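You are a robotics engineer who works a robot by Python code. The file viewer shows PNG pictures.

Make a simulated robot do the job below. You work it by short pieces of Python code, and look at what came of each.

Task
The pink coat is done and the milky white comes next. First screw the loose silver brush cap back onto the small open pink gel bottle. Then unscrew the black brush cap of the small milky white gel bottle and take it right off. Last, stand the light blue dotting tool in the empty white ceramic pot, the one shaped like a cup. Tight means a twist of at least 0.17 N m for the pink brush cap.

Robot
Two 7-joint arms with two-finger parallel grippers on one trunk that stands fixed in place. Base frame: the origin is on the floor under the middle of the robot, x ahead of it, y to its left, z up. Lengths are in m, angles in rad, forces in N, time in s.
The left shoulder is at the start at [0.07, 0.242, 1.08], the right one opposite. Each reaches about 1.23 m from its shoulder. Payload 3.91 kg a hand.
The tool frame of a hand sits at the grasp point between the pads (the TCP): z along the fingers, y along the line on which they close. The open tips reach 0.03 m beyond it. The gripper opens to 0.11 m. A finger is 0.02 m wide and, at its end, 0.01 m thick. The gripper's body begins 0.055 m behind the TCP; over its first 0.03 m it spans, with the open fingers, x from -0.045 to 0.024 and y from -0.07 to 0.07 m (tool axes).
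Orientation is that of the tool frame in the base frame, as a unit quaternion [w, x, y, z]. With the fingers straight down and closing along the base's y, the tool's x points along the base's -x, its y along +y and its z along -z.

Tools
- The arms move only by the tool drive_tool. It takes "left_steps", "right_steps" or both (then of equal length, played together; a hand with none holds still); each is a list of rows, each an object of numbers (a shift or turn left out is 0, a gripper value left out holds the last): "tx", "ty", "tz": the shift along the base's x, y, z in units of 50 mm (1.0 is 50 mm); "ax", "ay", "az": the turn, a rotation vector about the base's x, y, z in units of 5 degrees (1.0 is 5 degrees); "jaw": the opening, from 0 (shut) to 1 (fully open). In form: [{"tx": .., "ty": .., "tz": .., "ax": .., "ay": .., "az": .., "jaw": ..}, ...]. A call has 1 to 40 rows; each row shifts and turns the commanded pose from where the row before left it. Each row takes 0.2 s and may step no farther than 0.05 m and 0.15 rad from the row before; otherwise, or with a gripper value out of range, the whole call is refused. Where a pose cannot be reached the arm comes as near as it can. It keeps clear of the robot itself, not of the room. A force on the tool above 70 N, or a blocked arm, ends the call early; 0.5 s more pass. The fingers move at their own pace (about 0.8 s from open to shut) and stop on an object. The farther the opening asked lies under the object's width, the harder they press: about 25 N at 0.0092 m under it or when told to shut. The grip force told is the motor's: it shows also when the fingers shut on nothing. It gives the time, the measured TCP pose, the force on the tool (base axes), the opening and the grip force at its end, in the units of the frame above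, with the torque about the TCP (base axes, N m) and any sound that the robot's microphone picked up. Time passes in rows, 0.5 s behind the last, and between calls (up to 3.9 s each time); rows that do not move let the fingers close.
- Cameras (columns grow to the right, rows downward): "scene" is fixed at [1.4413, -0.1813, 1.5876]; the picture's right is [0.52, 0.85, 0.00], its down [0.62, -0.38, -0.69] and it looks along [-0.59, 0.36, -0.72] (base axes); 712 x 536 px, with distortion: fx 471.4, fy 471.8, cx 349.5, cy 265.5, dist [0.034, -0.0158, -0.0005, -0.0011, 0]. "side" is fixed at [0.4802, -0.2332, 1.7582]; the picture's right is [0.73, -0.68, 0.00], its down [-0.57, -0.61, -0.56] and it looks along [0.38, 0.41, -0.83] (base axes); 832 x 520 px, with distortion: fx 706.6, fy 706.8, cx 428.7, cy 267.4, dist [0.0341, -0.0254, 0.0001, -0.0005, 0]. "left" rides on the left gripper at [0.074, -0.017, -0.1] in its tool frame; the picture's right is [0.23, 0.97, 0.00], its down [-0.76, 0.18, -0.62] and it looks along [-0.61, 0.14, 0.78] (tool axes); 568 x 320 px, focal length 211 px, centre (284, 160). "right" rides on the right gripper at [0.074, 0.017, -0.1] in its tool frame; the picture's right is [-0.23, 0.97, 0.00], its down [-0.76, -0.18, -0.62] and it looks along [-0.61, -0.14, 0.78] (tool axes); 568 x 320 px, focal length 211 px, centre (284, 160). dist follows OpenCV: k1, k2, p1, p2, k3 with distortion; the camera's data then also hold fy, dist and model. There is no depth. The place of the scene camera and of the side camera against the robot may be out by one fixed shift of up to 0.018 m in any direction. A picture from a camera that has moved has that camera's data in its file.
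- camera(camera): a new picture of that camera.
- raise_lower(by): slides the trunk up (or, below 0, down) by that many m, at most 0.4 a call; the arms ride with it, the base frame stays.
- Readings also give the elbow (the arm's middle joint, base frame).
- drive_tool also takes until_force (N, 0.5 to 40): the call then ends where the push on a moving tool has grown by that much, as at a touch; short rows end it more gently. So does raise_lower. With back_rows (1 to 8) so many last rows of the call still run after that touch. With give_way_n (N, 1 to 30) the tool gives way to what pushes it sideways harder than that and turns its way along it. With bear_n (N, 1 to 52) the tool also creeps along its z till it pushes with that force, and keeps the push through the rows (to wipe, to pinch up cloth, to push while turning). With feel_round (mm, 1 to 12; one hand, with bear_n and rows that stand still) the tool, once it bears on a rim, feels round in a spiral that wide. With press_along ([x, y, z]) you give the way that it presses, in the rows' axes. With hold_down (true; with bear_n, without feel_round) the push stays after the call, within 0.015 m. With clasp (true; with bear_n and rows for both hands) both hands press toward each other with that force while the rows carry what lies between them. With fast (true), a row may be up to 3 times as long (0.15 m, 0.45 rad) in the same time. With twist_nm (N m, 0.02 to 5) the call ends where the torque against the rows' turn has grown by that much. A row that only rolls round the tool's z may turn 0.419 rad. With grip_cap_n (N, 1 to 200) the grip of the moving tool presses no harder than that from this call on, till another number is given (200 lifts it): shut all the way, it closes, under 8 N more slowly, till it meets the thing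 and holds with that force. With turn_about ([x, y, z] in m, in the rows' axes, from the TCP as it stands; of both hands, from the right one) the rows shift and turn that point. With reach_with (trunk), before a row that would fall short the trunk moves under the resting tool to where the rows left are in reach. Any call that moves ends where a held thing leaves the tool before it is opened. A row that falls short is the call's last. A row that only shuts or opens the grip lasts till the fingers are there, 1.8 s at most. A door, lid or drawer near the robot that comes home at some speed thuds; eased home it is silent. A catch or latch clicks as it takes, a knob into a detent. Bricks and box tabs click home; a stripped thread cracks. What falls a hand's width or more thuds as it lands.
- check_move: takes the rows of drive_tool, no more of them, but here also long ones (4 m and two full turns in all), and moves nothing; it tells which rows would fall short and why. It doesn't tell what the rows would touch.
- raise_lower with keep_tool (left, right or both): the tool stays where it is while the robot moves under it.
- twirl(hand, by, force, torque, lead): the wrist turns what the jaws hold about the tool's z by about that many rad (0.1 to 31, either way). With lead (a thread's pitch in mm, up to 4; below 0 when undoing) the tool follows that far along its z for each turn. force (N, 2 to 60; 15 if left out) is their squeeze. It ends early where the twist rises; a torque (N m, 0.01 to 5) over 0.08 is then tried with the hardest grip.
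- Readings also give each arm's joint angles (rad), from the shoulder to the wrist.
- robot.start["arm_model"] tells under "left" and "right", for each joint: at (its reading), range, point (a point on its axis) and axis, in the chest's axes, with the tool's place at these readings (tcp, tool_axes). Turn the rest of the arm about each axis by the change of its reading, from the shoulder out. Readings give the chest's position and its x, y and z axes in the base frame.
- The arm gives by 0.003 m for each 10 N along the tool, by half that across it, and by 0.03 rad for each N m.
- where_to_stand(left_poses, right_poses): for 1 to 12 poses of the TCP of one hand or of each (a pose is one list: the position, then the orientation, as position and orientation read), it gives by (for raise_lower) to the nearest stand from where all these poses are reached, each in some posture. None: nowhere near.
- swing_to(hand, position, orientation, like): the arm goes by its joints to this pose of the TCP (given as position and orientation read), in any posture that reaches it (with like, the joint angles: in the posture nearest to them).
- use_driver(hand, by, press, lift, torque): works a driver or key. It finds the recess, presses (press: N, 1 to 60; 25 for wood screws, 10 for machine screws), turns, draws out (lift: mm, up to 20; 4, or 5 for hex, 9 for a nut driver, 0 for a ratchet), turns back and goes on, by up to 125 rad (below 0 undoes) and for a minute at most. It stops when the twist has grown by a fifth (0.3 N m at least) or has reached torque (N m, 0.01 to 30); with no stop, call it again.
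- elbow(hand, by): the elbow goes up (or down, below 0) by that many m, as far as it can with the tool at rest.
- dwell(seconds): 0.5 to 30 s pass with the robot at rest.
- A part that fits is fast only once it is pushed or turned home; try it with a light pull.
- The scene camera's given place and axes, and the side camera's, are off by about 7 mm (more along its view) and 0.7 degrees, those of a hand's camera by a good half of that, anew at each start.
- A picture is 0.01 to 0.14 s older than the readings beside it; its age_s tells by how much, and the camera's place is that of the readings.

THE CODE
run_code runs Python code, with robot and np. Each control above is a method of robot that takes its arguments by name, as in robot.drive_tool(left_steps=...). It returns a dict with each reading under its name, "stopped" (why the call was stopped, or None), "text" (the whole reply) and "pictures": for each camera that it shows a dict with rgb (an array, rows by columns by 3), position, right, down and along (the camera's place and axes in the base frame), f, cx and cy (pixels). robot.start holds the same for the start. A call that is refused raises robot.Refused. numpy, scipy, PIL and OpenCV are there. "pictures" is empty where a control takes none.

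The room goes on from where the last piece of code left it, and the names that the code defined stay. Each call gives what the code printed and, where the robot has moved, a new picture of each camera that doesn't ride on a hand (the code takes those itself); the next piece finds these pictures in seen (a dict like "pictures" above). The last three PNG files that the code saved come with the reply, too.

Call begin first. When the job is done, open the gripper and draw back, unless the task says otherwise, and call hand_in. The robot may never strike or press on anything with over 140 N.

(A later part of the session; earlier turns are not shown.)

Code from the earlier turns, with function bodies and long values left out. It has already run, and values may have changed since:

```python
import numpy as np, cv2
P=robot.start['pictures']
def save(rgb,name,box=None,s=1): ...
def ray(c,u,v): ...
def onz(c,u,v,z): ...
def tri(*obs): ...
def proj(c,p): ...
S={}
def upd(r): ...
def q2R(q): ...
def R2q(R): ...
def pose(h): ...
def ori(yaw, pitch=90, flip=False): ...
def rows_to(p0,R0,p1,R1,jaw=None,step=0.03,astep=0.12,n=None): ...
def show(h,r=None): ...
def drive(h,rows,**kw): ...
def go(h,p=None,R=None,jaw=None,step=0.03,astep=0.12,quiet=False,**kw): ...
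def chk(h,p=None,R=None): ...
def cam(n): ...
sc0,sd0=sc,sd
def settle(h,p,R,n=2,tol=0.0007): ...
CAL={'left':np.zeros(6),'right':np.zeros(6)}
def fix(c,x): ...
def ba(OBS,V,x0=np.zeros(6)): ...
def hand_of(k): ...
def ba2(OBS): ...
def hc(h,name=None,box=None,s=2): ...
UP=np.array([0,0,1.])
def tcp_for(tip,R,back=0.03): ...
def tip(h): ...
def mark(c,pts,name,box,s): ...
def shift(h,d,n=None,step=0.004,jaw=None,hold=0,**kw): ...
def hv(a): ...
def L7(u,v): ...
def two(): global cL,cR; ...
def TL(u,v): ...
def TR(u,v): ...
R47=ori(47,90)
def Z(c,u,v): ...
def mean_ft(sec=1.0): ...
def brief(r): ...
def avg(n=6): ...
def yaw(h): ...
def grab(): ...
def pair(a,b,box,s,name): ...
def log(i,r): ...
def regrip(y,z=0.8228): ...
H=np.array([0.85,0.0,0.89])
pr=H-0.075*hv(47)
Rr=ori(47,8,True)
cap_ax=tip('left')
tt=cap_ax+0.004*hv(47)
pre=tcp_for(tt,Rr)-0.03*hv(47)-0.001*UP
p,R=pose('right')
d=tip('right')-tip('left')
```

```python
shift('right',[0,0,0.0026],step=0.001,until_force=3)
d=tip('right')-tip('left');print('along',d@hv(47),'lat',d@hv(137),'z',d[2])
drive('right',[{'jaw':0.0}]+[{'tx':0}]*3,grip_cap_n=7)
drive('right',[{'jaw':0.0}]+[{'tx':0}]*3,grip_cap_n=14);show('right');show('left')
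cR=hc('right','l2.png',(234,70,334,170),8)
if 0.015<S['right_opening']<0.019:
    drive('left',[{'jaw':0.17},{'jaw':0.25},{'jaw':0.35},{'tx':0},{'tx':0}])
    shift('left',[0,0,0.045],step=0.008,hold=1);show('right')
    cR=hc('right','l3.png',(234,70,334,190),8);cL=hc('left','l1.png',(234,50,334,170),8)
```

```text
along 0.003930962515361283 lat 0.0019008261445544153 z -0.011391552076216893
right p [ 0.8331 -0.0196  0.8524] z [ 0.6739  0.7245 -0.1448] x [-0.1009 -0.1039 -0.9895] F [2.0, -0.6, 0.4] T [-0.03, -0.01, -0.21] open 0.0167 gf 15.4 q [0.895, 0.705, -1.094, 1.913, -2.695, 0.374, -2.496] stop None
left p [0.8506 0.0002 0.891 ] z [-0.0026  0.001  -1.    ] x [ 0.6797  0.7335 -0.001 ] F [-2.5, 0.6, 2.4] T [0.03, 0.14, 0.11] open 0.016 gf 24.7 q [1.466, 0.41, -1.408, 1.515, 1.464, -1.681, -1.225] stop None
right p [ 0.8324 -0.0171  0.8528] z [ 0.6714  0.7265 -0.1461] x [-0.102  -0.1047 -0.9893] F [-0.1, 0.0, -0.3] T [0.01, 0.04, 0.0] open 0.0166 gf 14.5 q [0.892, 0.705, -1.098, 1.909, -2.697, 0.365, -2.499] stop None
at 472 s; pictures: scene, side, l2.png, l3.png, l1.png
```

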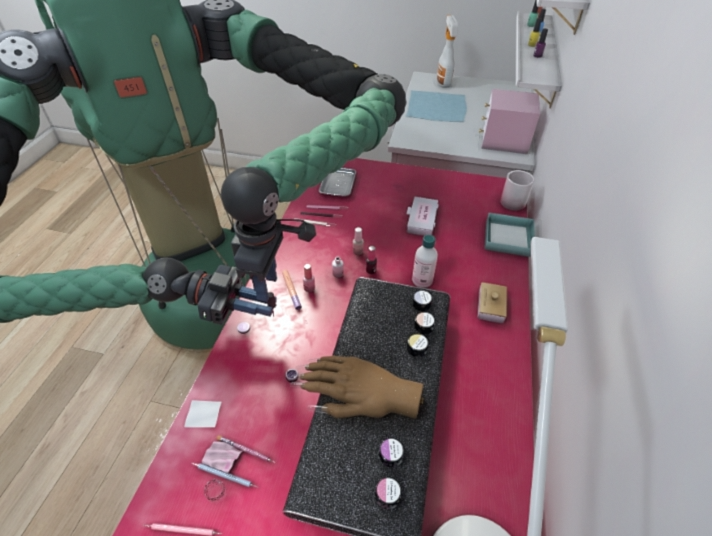

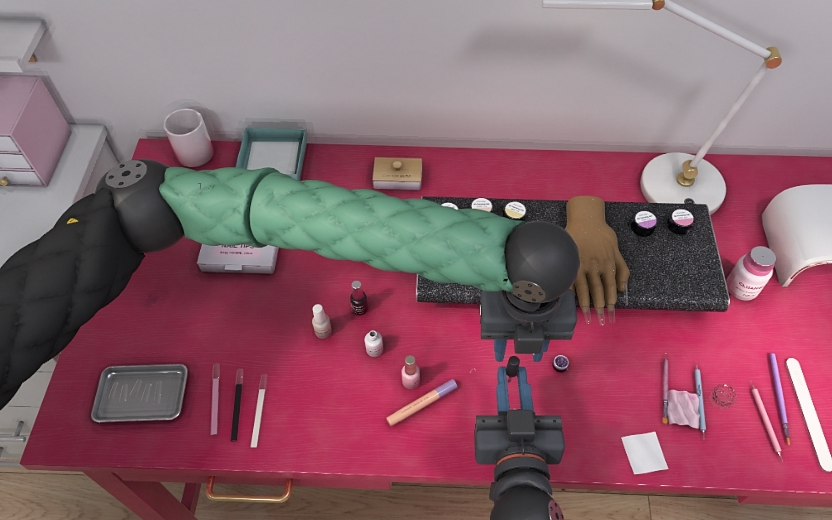

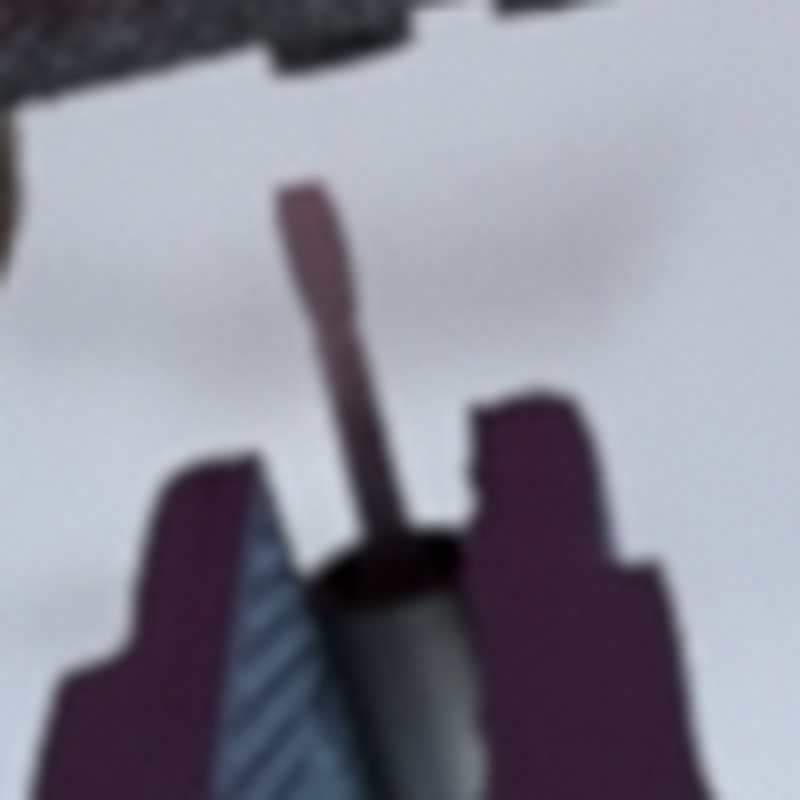

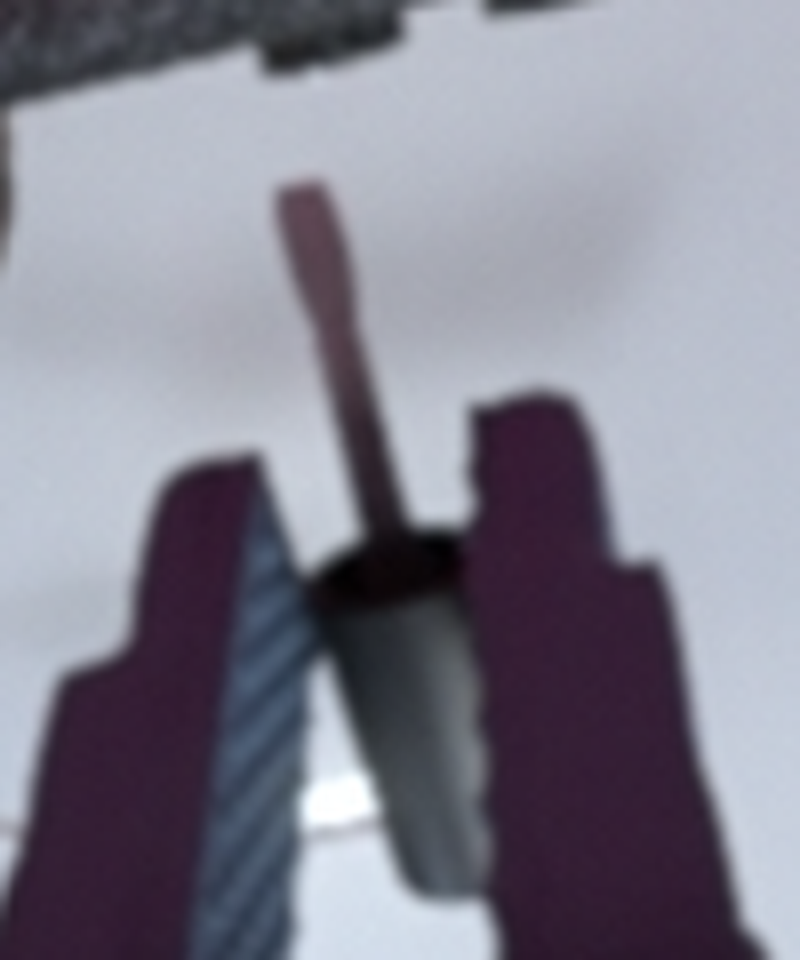

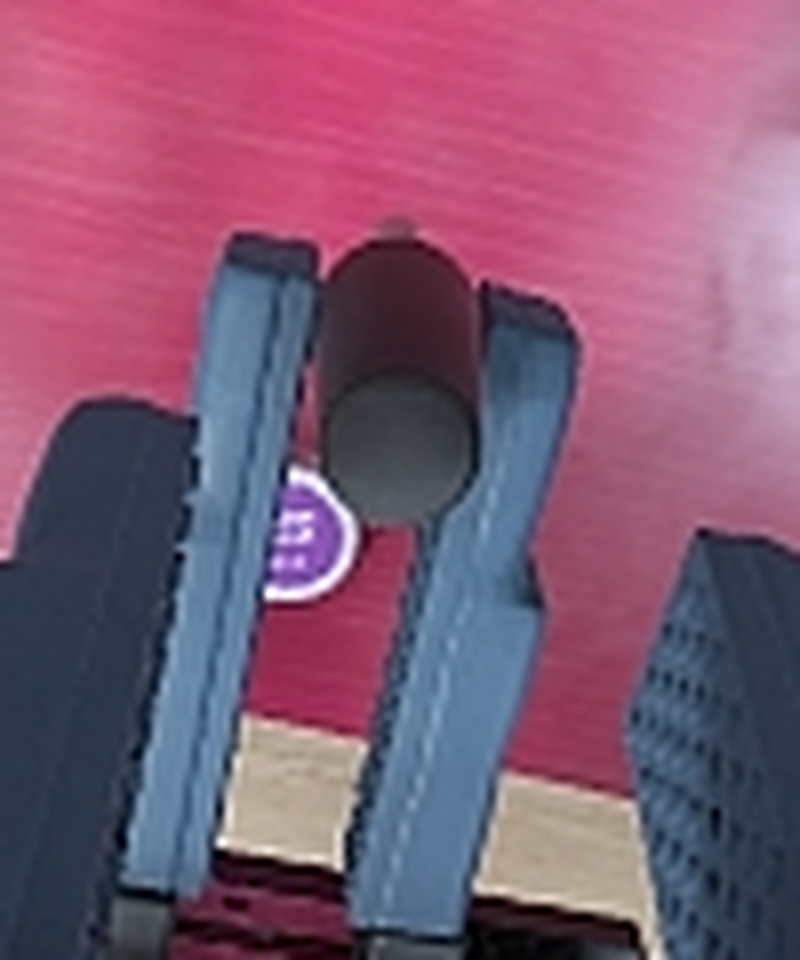

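```python
p,R=pose('left')
go('left',p+[0,0.03,0.05],R,step=0.02,quiet=True)
go('left',[0.68,0.45,1.0],ori(120,90),jaw=1.0)
p,R=pose('right')
go('right',[0.81,-0.03,0.91],ori(47,26,True),step=0.02,astep=0.08)
p,R=pose('right')
a=np.degrees(R[:,2]*np.pi/15)/5
rows=[dict(ax=float(a[0]),ay=float(a[1]),az=float(a[2]))]*15
txt=robot.check_move(right_steps=rows)['text'];print(txt)
if 'every row' in txt:
    drive('right',rows);show('right')
    Rd=ori(47,81)
    go('right',[0.86,0.0,0.86],Rd,step=0.02,astep=0.1)
    go('right',tcp_for([0.865,0.005,0.768],Rd),Rd,step=0.012,quiet=True);settle('right',tcp_for([0.865,0.005,0.768],Rd),Rd,n=1)
    cR=hc('right','l1.png',s=2)
```

```text
left p [0.682  0.453  1.0004] z [-0.0069  0.004  -1.    ] x [-0.5     0.866   0.0069] F [0.9, -0.1, -0.5] T [0.02, 0.03, 0.04] open 0.1098 gf 0.1 q [1.496, 1.232, -1.251, 1.946, 1.635, -1.813, -0.328] stop None
right p [ 0.8081 -0.0319  0.9125] z [ 0.6179  0.6525 -0.4386] x [-0.3003 -0.3197 -0.8987] F [0.4, -1.1, 0.1] T [0.0, -0.03, -0.02] open 0.0166 gf 14.0 q [1.194, 0.784, -1.267, 2.005, -2.318, 0.677, -2.571] stop None
every row is in reach
right p [ 0.8104 -0.0329  0.9104] z [ 0.6225  0.6462 -0.4415] x [0.3011 0.323  0.8972] F [-0.1, 0.0, 0.8] T [-0.04, -0.01, -0.01] open 0.0166 gf 14.7 q [0.618, 0.356, -0.463, 2.002, -2.363, 1.19, -0.021] stop None
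right p [0.8588 0.001  0.8606] z [ 0.1027  0.1083 -0.9888] x [0.6689 0.7282 0.1493] F [0.2, -0.7, 0.2] T [0.02, 0.04, 0.01] open 0.0166 gf 14.4 q [1.098, 0.326, -0.922, 1.566, -2.1, 1.847, 0.141] stop None
right p [0.862  0.0016 0.7956] z [ 0.1114  0.1137 -0.9873] x [0.6723 0.723  0.1591] F [0.5, 0.5, -0.2] T [-0.01, 0.01, 0.02] open 0.0166 gf 14.5 q [1.082, 0.361, -1.021, 1.548, -2.096, 1.717, 0.152] stop None
at 488 s; pictures: scene, side, l1.png
```

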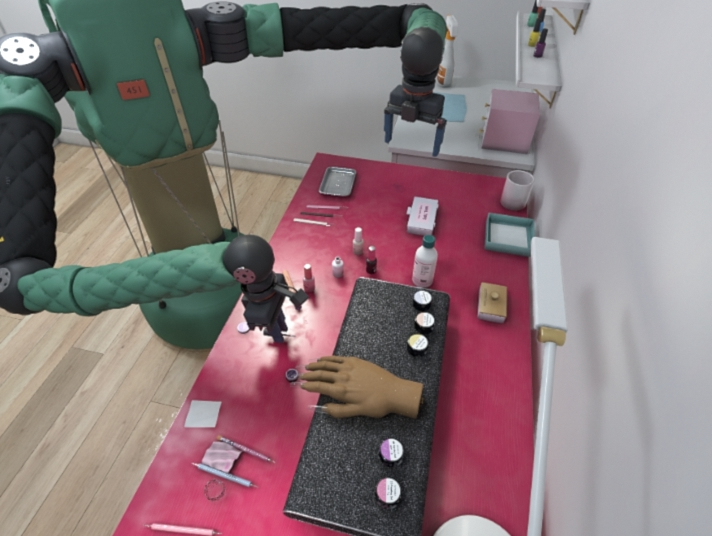

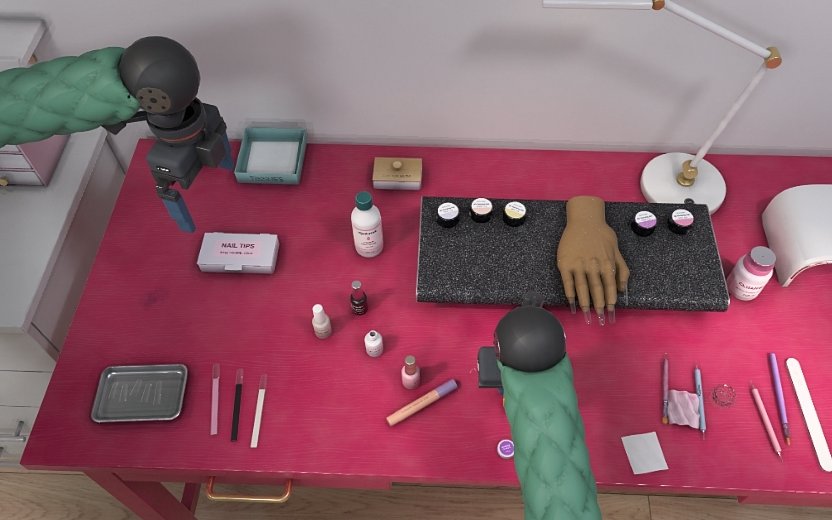

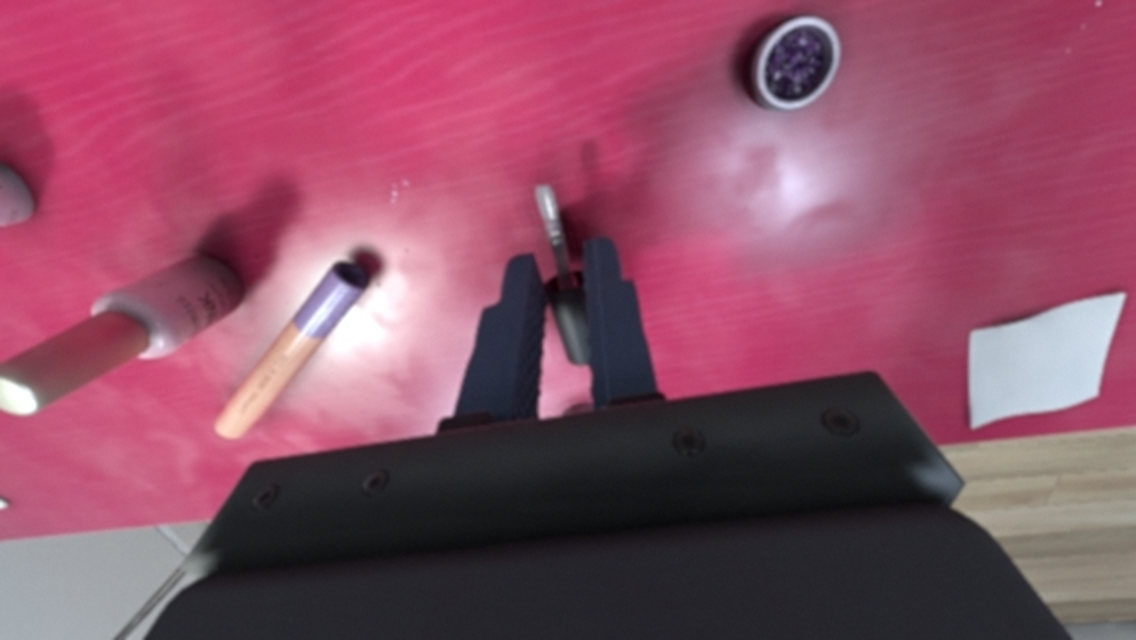

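```python
shift('right',[0,0,-0.007],step=0.002,until_force=3)
shift('right',[0,0,-0.008],step=0.001,until_force=2.5);show('right');print(tip('right'))
drive('right',[{'jaw':0.17},{'jaw':0.22},{'jaw':0.27},{'tx':0},{'tx':0},{'tx':0}])
cR=hc('right','l1.png',(214,70,354,200),6)
shift('right',[0,0,0.02],step=0.005)
shift('right',[0,0,0.07],step=0.02,hold=1,jaw=0.5)
cR=hc('right','l2.png',s=2);print(S['right_elbow'])
```

```text
STOP stopped in row 8 (right hand): the force on the tool changed by as much as was asked; the commanded pose now lies on the row's line, as far along as the tool got
right p [ 0.862  -0.      0.7848] z [ 0.1114  0.1137 -0.9873] x [0.6723 0.723  0.1591] F [-1.0, 0.3, -0.4] T [0.04, -0.01, -0.01] open 0.0166 gf 14.6 q [1.073, 0.365, -1.028, 1.543, -2.101, 1.702, 0.147] stop stopped in row 8 (right hand): the force on the tool changed by as much as was asked; the commanded pose now lies on the row's line, as far along as the tool got
[0.8653 0.0034 0.7552]
[0.5543, -0.4121, 0.9034]
at 495 s; pictures: scene, side, l1.png, l2.png
```

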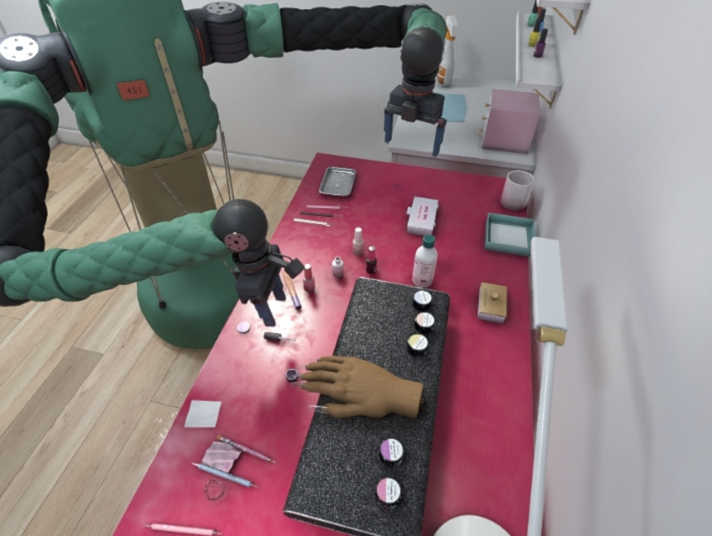

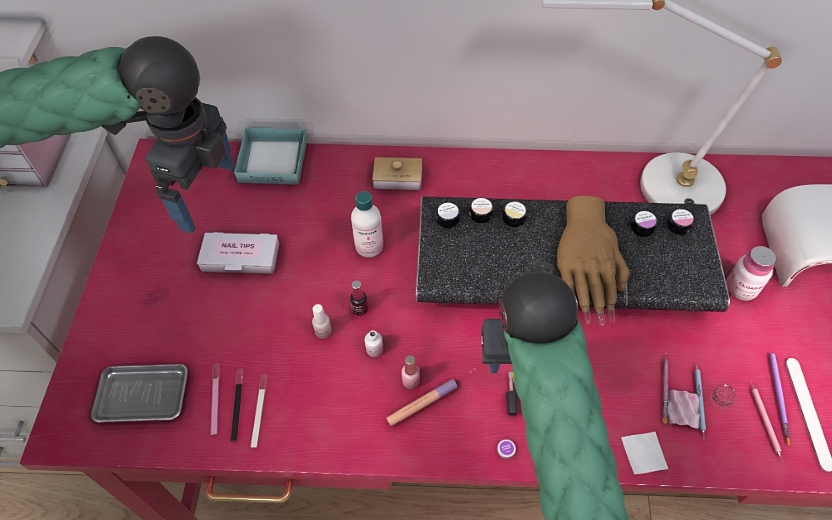

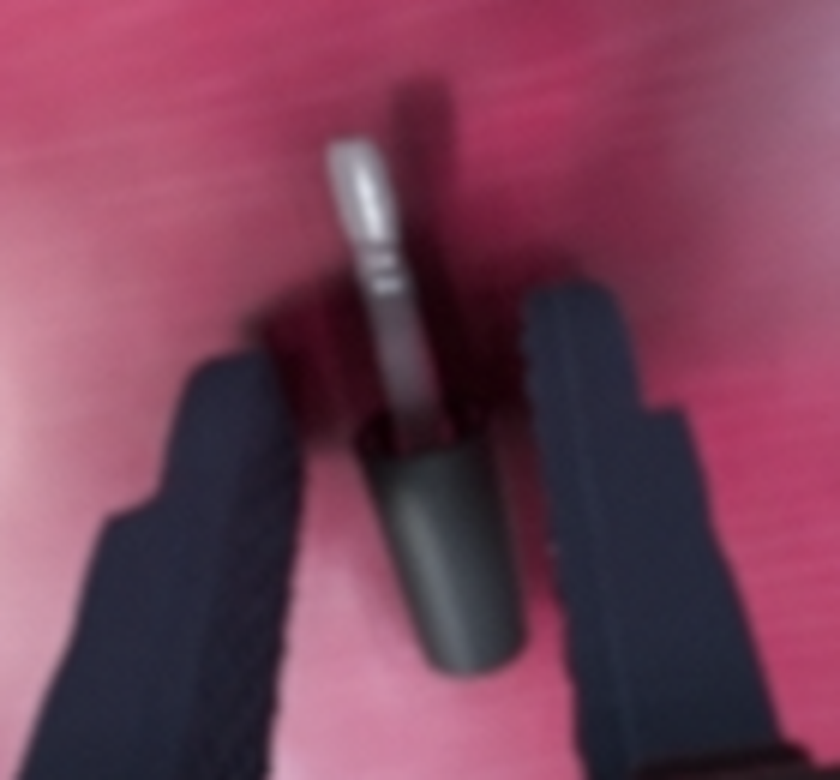

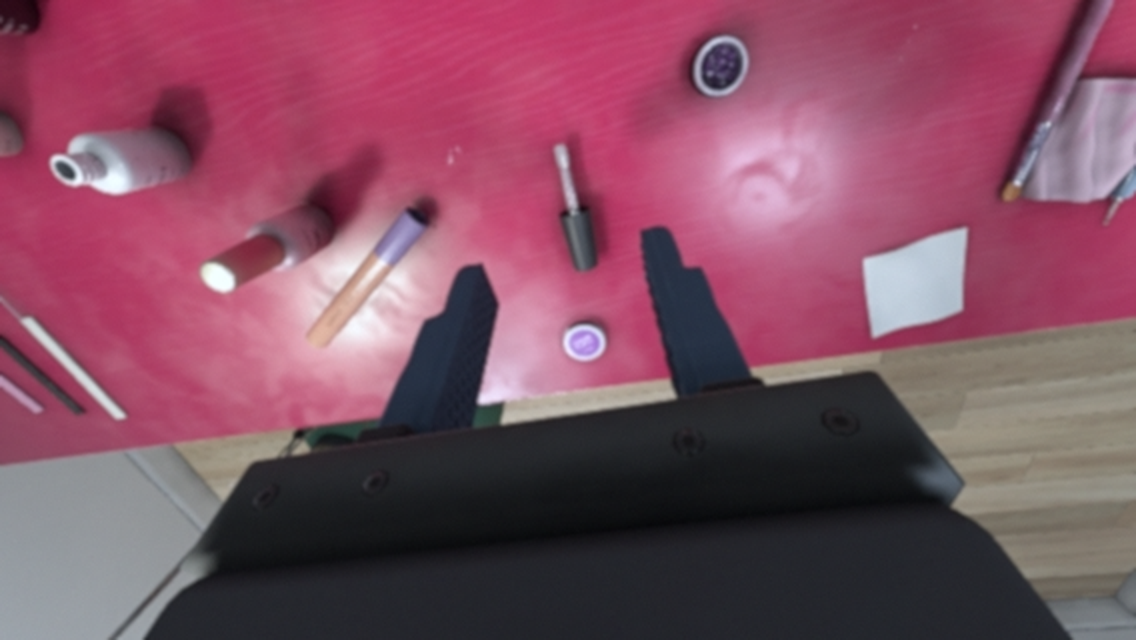

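```python
upd(robot.elbow(hand='right',by=0.12))
go('right',[0.98,-0.16,0.92],ori(42,80),step=0.025,quiet=True,jaw=1.0)
go('right',[1.045,-0.22,0.86],ori(42,80),step=0.02);upd(robot.dwell(seconds=0.5))
d1=hc('right','l1.png',s=2)
go('left',[0.69,0.60,0.98],ori(60,75,True),step=0.025);upd(robot.dwell(seconds=0.5))
k1=hc('left','l2.png',s=2)
print('back edge',onz(sd0,139,139,0.754),onz(sd0,420,147,0.754),onz(sd0,640,153,0.754))
save(sc0['rgb'],'l3.png',(400,0,660,280),3)
```

```text
right p [ 1.0448 -0.2199  0.8569] z [ 0.1293  0.1137 -0.9851] x [0.7319 0.6593 0.1721] F [-0.6, -0.1, 0.5] T [-0.01, -0.02, 0.02] open 0.1098 gf 0.0 q [1.461, 0.492, -1.401, 1.038, -1.684, 1.442, -0.201] stop None
left p [0.6895 0.6014 0.9794] z [ 0.1227  0.2241 -0.9668] x [-0.4855 -0.8361 -0.2554] F [-0.4, -0.6, 0.4] T [-0.02, -0.01, 0.02] open 0.1098 gf 0.0 q [1.379, 1.37, -1.185, 1.894, 1.325, -1.761, 1.513] stop None
back edge [0.7356 0.8617 0.754 ] [1.1199 0.476  0.754 ] [1.4166 0.1764 0.754 ]
at 506 s; pictures: scene, side, l1.png, l2.png, l3.png
```

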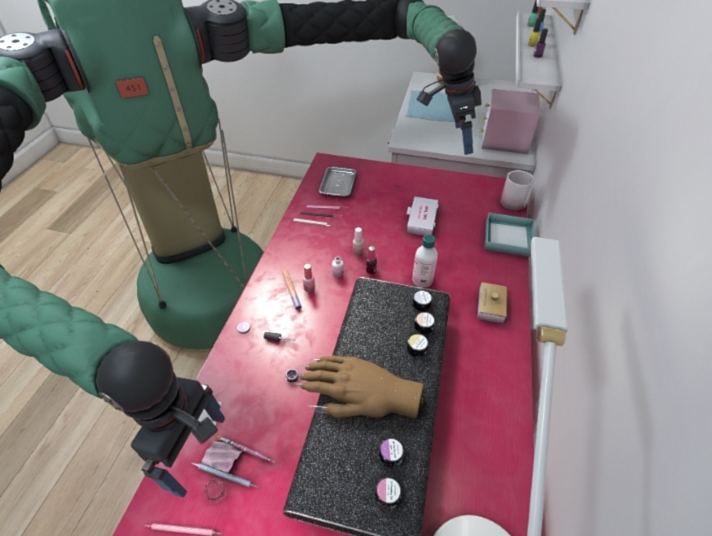

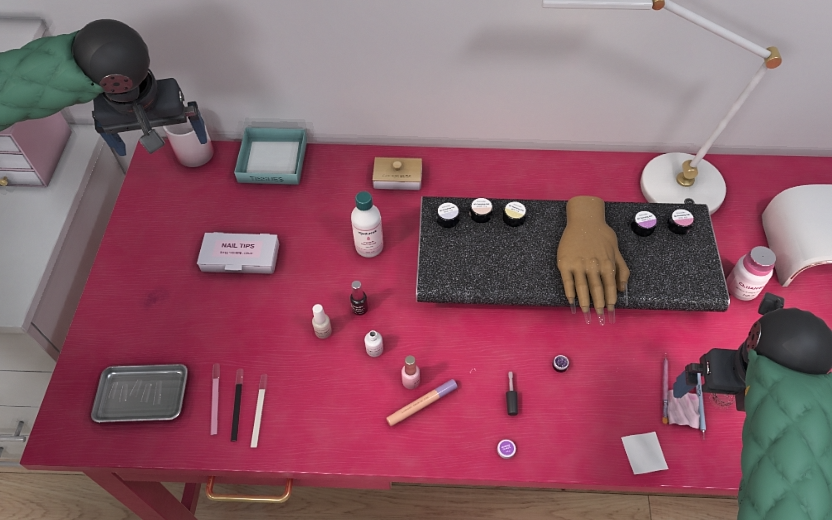

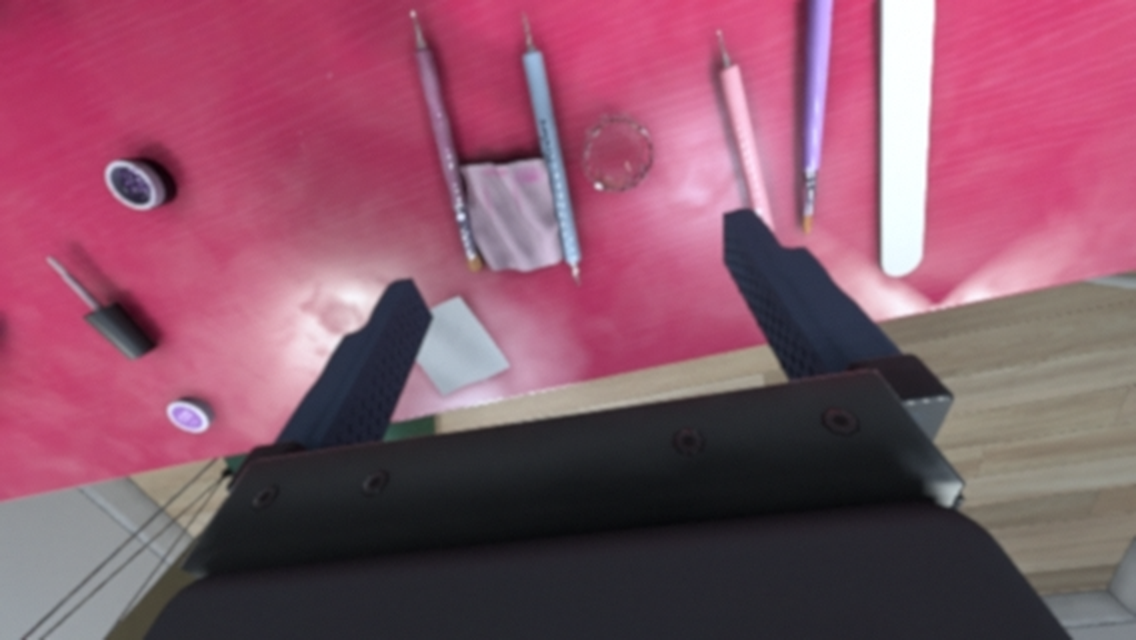

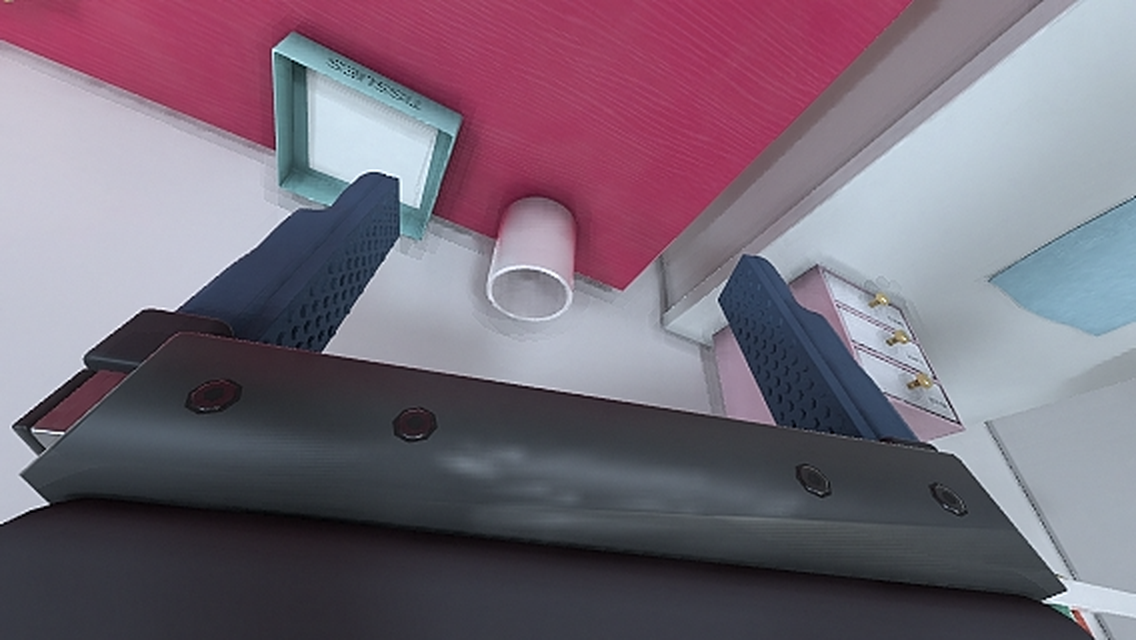

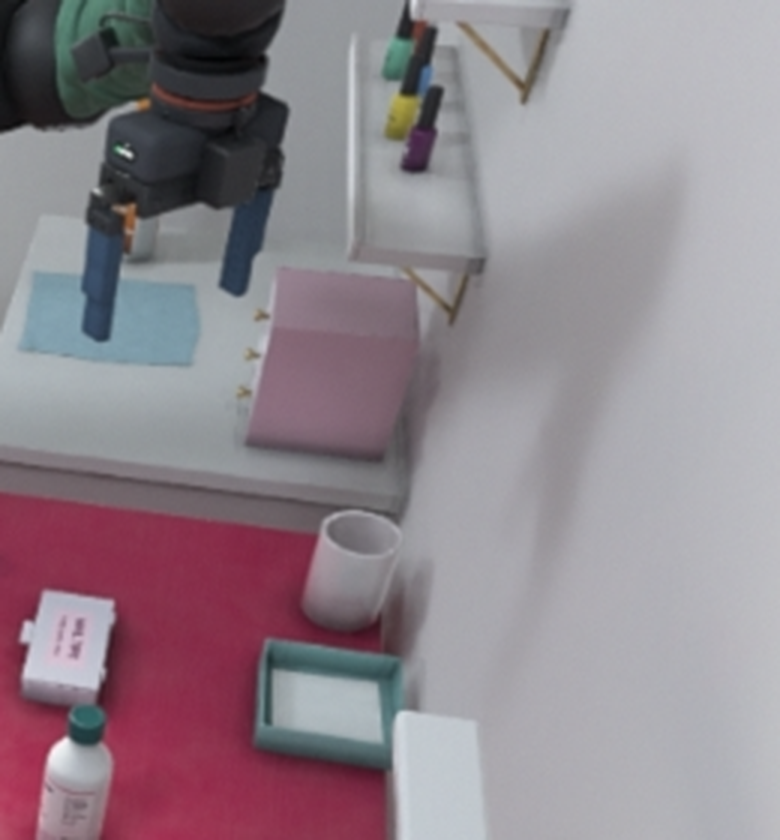

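```python
zt=0.7545
P2=lambda c,u,v,z: onz(c,u/2,v/2,z)
far,near,bfar,bnear=P2(d1,527,14,zt),P2(d1,577,284,zt),P2(d1,532,52,zt),P2(d1,572,262,zt)
TA=(far-near)/np.linalg.norm(far-near);TLt=np.array([-TA[1],TA[0],0]);th=np.degrees(np.arctan2(TA[1],TA[0]))
print(far,near,np.linalg.norm(far-near),th)
for n,q in dict(bfar=bfar,bnear=bnear,dish=P2(d1,618,153,0.765),dishtop=P2(d1,610,115,0.77),dishleft=P2(d1,583,155,0.77),wipe=P2(d1,542,158,0.755),brush=P2(d1,432,80,zt)).items(): print(n,(q-far)@TA,(q-far)@TLt)
Lk=dict(P['left']);Lk['tp'],Lk['tR']=np.array(robot.start['left_position']),q2R(robot.start['left_orientation']);Lk=fix(Lk,CAL['left'])
cup,e=tri((k1,529/2,292/2),(Lk,843/2,177/2));print('cup',cup,e,'width',np.linalg.norm(P2(k1,486,288,cup[2])-P2(k1,573,297,cup[2])))
Rt=ori(th,85)
g=far-0.027*TA;g[2]=0.775
go('right',tcp_for(g,Rt),Rt,step=0.015,jaw=0.24,quiet=True);settle('right',tcp_for(g,Rt),Rt)
d2=hc('right');mark(d2,[far,bfar,bnear,[g[0],g[1],zt]],'l1.png',(204,40,364,200),6)
```

```text
[ 1.1146 -0.1594  0.7545] [ 1.0181 -0.2378  0.7545] 0.1244045074277113 39.07529492853363
bfar -0.013499255814623919 0.0008701534011514101
bnear -0.11121021300037026 0.0004937833041219668
dish -0.05927305227128616 -0.030105649055708953
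dishtop -0.042972265584151494 -0.02834817944244346
dishleft -0.056738173744290174 -0.014469889679931696
wipe -0.056505921254552546 0.005487227563630106
brush -0.015763157253793805 0.0473985792243024
cup [0.7829 0.7593 0.8238] [0.0015, 0.0015] width 0.07299489000581956
right p [ 1.0914 -0.1791  0.8044] z [ 0.0735  0.0558 -0.9957] x [0.7728 0.6279 0.0922] F [-0.6, -0.4, -0.3] T [0.01, -0.02, -0.01] open 0.027 gf 0.1 q [1.447, 0.286, -1.44, 0.709, -1.7, 1.445, -0.267] stop None
at 511 s; pictures: scene, side, l1.png
```

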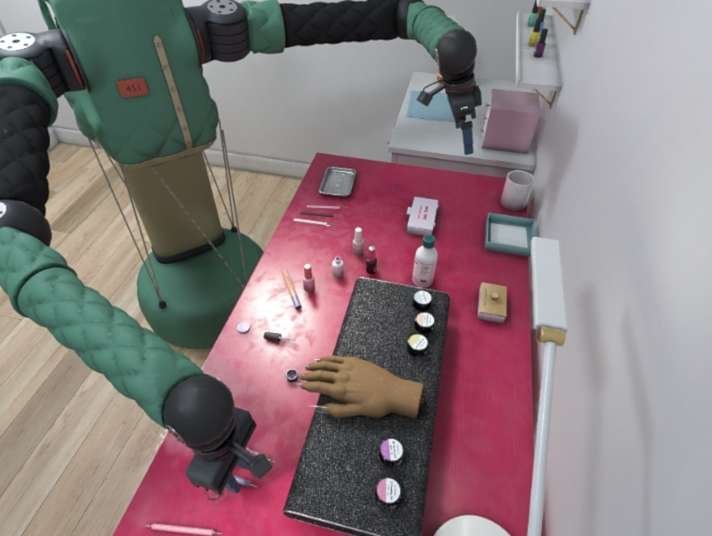

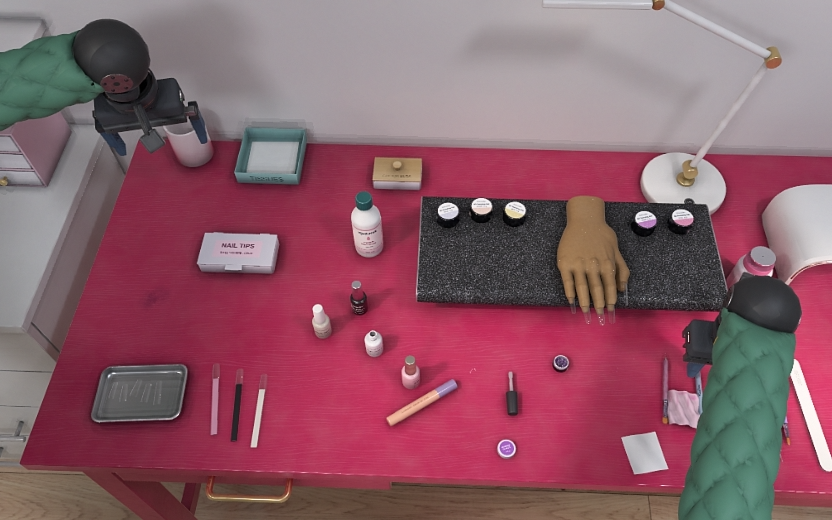

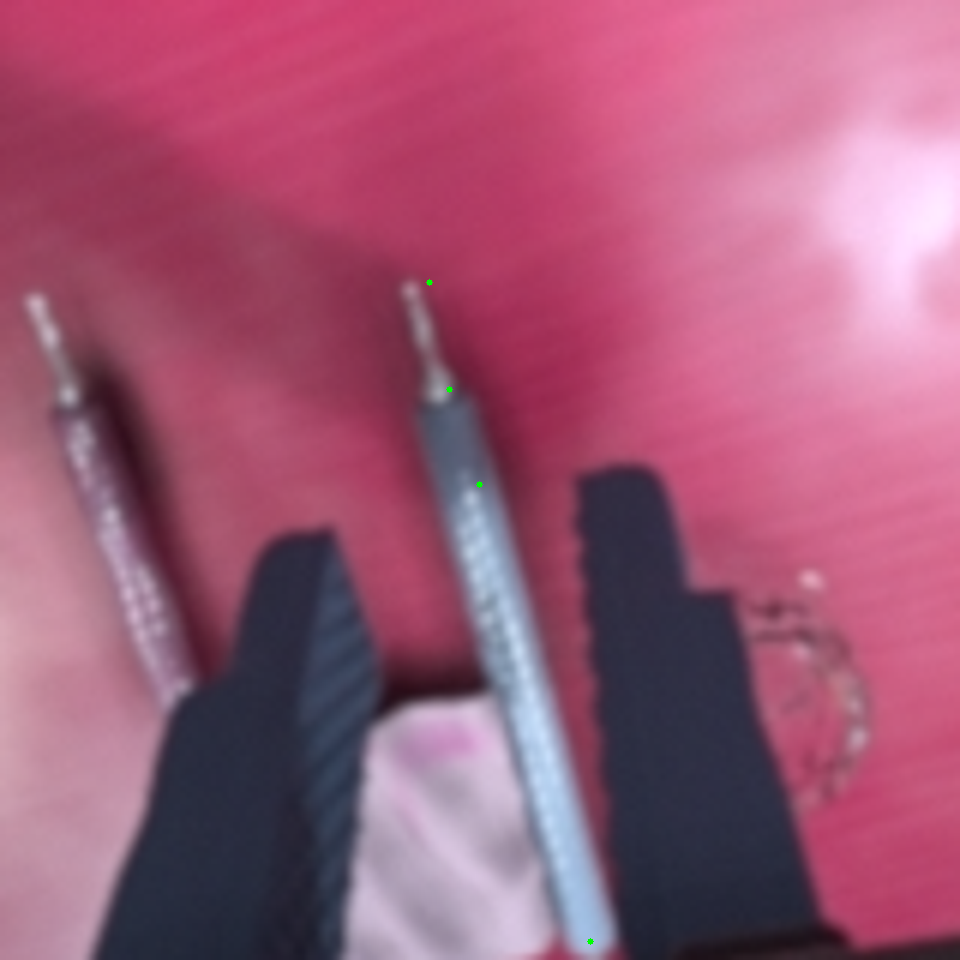

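```python
shift('right',0.001*TLt-0.015*UP,step=0.004,jaw=0.185,until_force=4)
z=tip('right')[2];shift('right',[0,0,0.7505-z],step=0.0012,until_force=3);show('right');print(tip('right'),(tip('right')-far)@TA,(tip('right')-far)@TLt)
d2=hc('right','l1.png',(224,60,344,190),6)
```

```text
right p [ 1.0893 -0.177   0.7814] z [ 0.0695  0.0608 -0.9957] x [0.7718 0.6291 0.0923] F [-0.3, 1.7, 2.2] T [-0.01, -0.04, 0.01] open 0.0197 gf 0.0 q [1.424, 0.281, -1.443, 0.696, -1.703, 1.419, -0.274] stop None
[ 1.0914 -0.1752  0.7515] -0.028019438906479583 0.0023759381757253524
at 514 s; pictures: scene, side, l1.png
```

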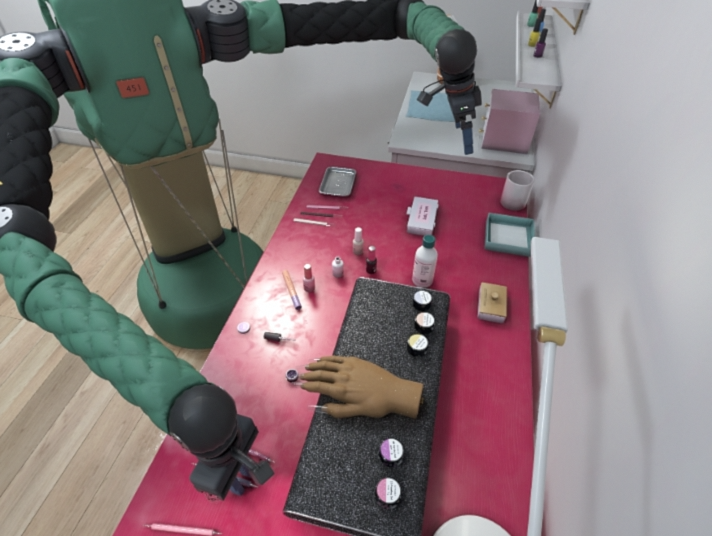

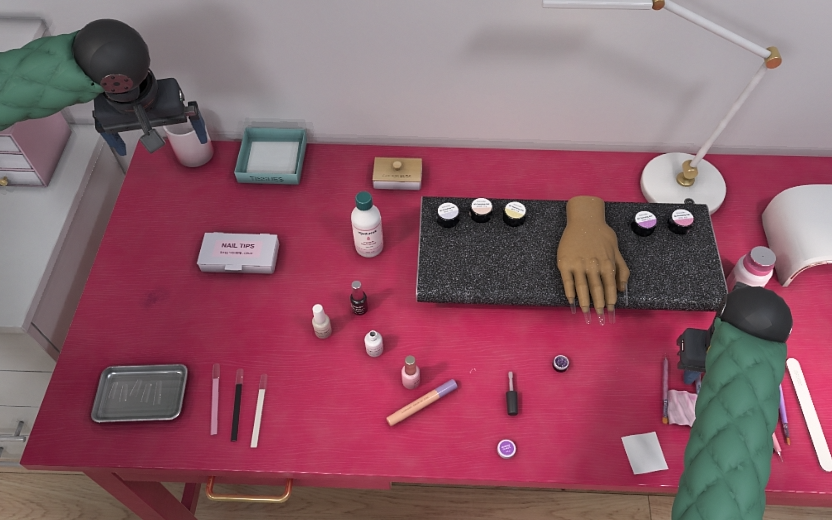

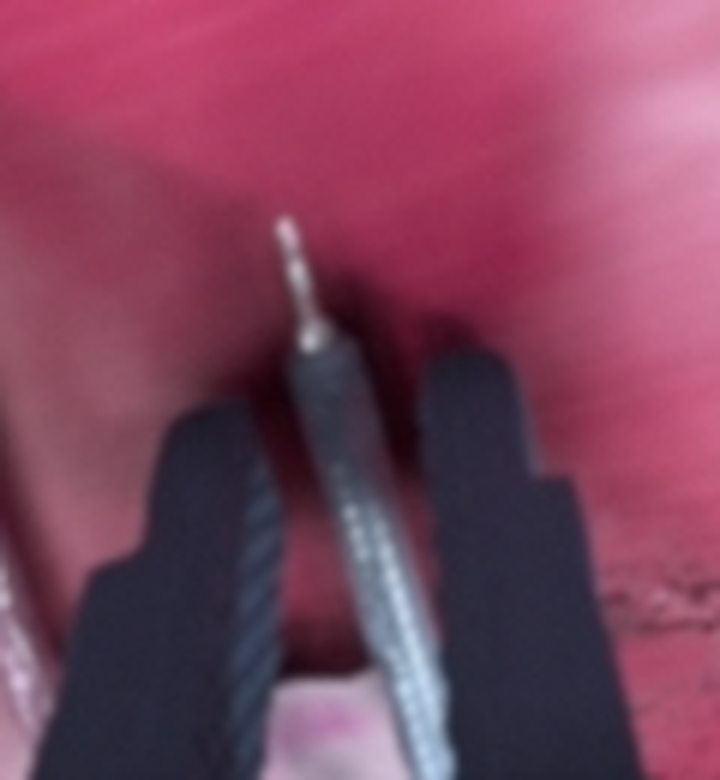

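```python
shift('right',[0,0,0.0004])
drive('right',[{'jaw':0.0}]+[{'tx':0}]*3,grip_cap_n=10)
drive('right',[{'jaw':0.0}]+[{'tx':0}]*2,grip_cap_n=18);show('right')
pk,pkR=pose('right')
d3=hc('right','l1.png',(224,60,344,190),5)
shift('right',0.012*UP-0.001*TLt,step=0.002)
shift('right',0.05*UP,step=0.01,hold=1);show('right')
d4=hc('right','l2.png',(164,20,404,200),4)
```

```text
right p [ 1.0888 -0.177   0.7814] z [ 0.0697  0.0544 -0.9961] x [0.7736 0.6275 0.0884] F [0.3, -1.8, 2.0] T [-0.05, -0.03, -0.02] open 0.0073 gf 17.7 q [1.424, 0.281, -1.445, 0.696, -1.705, 1.421, -0.274] stop None
right p [ 1.0901 -0.1765  0.8421] z [ 0.0697  0.0544 -0.9961] x [0.7736 0.6275 0.0884] F [0.3, 0.9, -0.3] T [-0.02, 0.0, 0.02] open 0.0073 gf 18.6 q [1.482, 0.291, -1.435, 0.721, -1.689, 1.48, -0.26] stop None
at 520 s; pictures: scene, side, l1.png, l2.png
```

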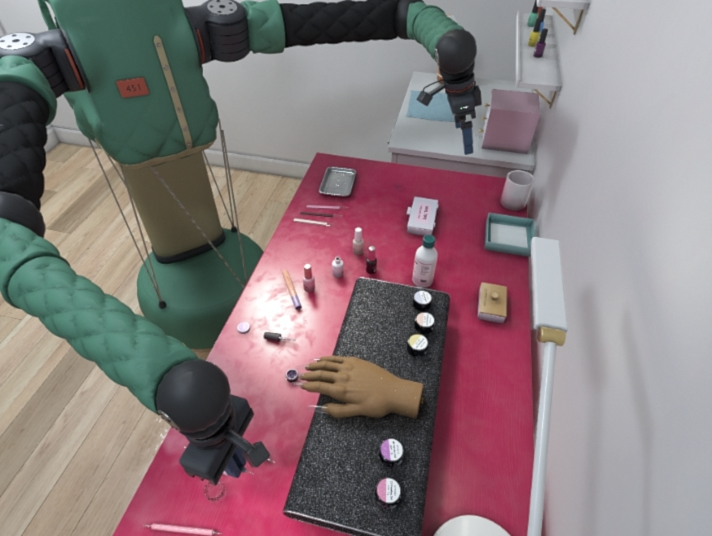

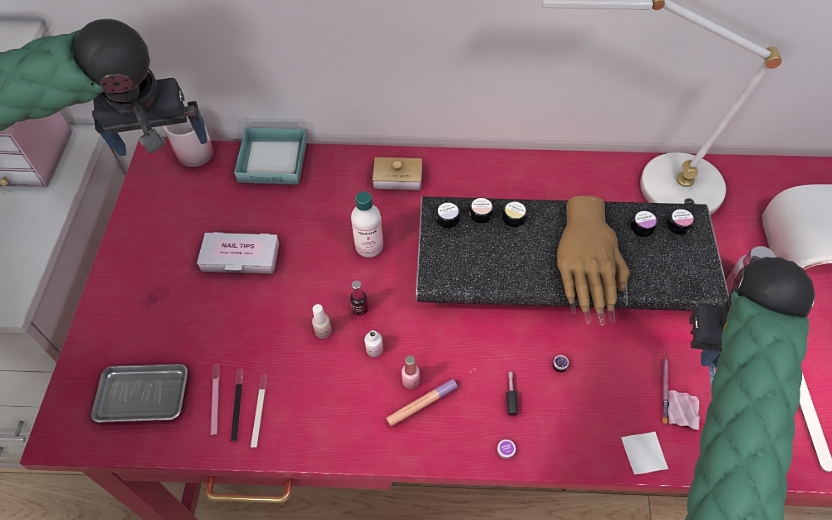

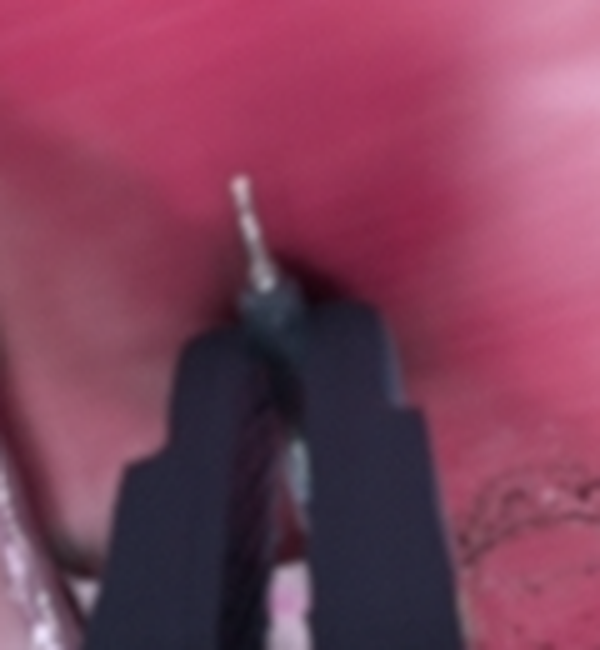

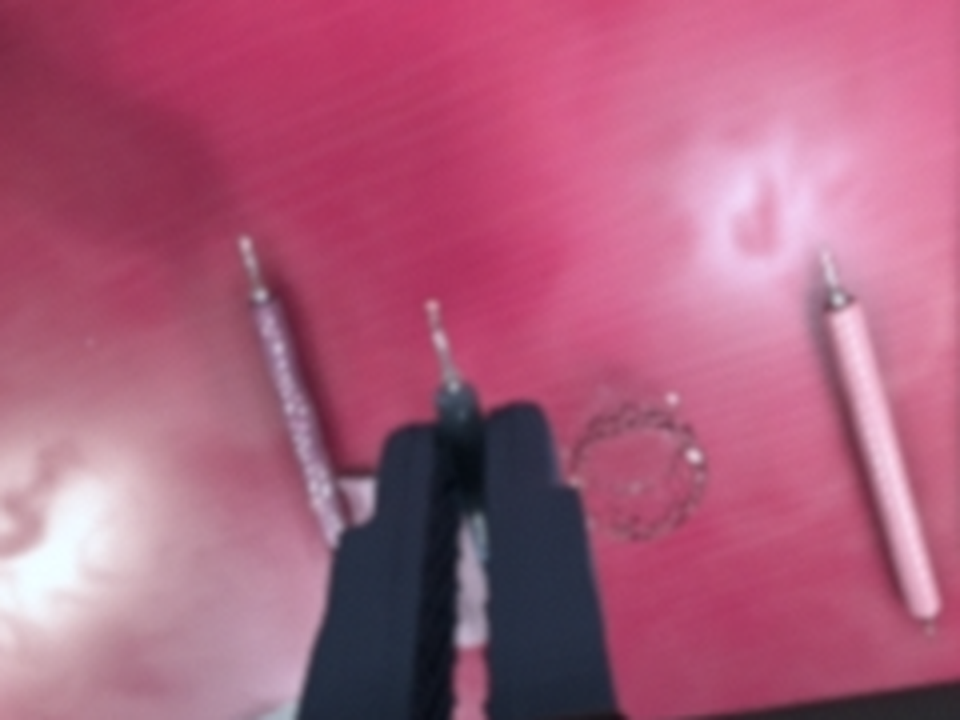

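```python
u_t=pkR.T@(-TA); g0=pk+0.03*pkR[:,2]; g0[2]=0.7545; g_t=pkR.T@(g0-pk); print(u_t,g_t)
go('right',[1.0,-0.14,0.93],ori(44,75),step=0.025,quiet=True)
go('right',[0.80,-0.03,0.96],ori(47,26),step=0.025,astep=0.08)
p,R=pose('right')
a=np.degrees(R[:,2]*-np.pi/15)/5
rows=[dict(ax=float(a[0]),ay=float(a[1]),az=float(a[2]))]*15
txt=robot.check_move(right_steps=rows)['text'];print(txt)
if 'every row' in txt:
    drive('right',rows);show('right')
    Rv=ori(47,5,True);chk('right',[0.80,-0.02,0.89],Rv)
    go('right',[0.80,-0.02,0.89],Rv,step=0.015,astep=0.06,quiet=True);settle('right',np.array([0.80,-0.02,0.89]),Rv,n=1)
    p,R=pose('right');print('axis',R@u_t,'grip',p+R@g_t,S['right_elbow'])
```

```text
[-0.9961  0.0006 -0.0884] [0.0003 0.     0.027 ]
right p [ 0.8009 -0.0294  0.9629] z [ 0.6133  0.6555 -0.4406] x [0.3025 0.3203 0.8977] F [-0.1, -0.2, -0.5] T [-0.01, 0.03, 0.01] open 0.0073 gf 17.9 q [1.182, 0.768, -1.164, 2.032, -2.248, 0.77, 0.52] stop None
every row is in reach
right p [ 0.8011 -0.0295  0.9625] z [ 0.6132  0.6503 -0.4483] x [-0.3076 -0.3262 -0.8939] F [0.0, -0.5, -0.6] T [0.01, -0.03, 0.0] open 0.0073 gf 17.9 q [1.869, 0.759, -2.005, 2.026, -2.555, 0.398, -1.915] stop None
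every row is in reach
right p [ 0.8    -0.0202  0.8888] z [ 0.6749  0.7321 -0.0918] x [-0.0635 -0.0664 -0.9958] F [0.4, -0.2, -0.4] T [0.0, 0.0, 0.0] open 0.0073 gf 18.0 q [0.911, 0.75, -1.096, 2.007, -2.812, 0.382, -2.346] stop None
axis [0.0031 0.0018 1.    ] grip [ 0.8182 -0.0004  0.8861] [0.4117, -0.5873, 0.8369]
at 531 s; pictures: scene, side
```

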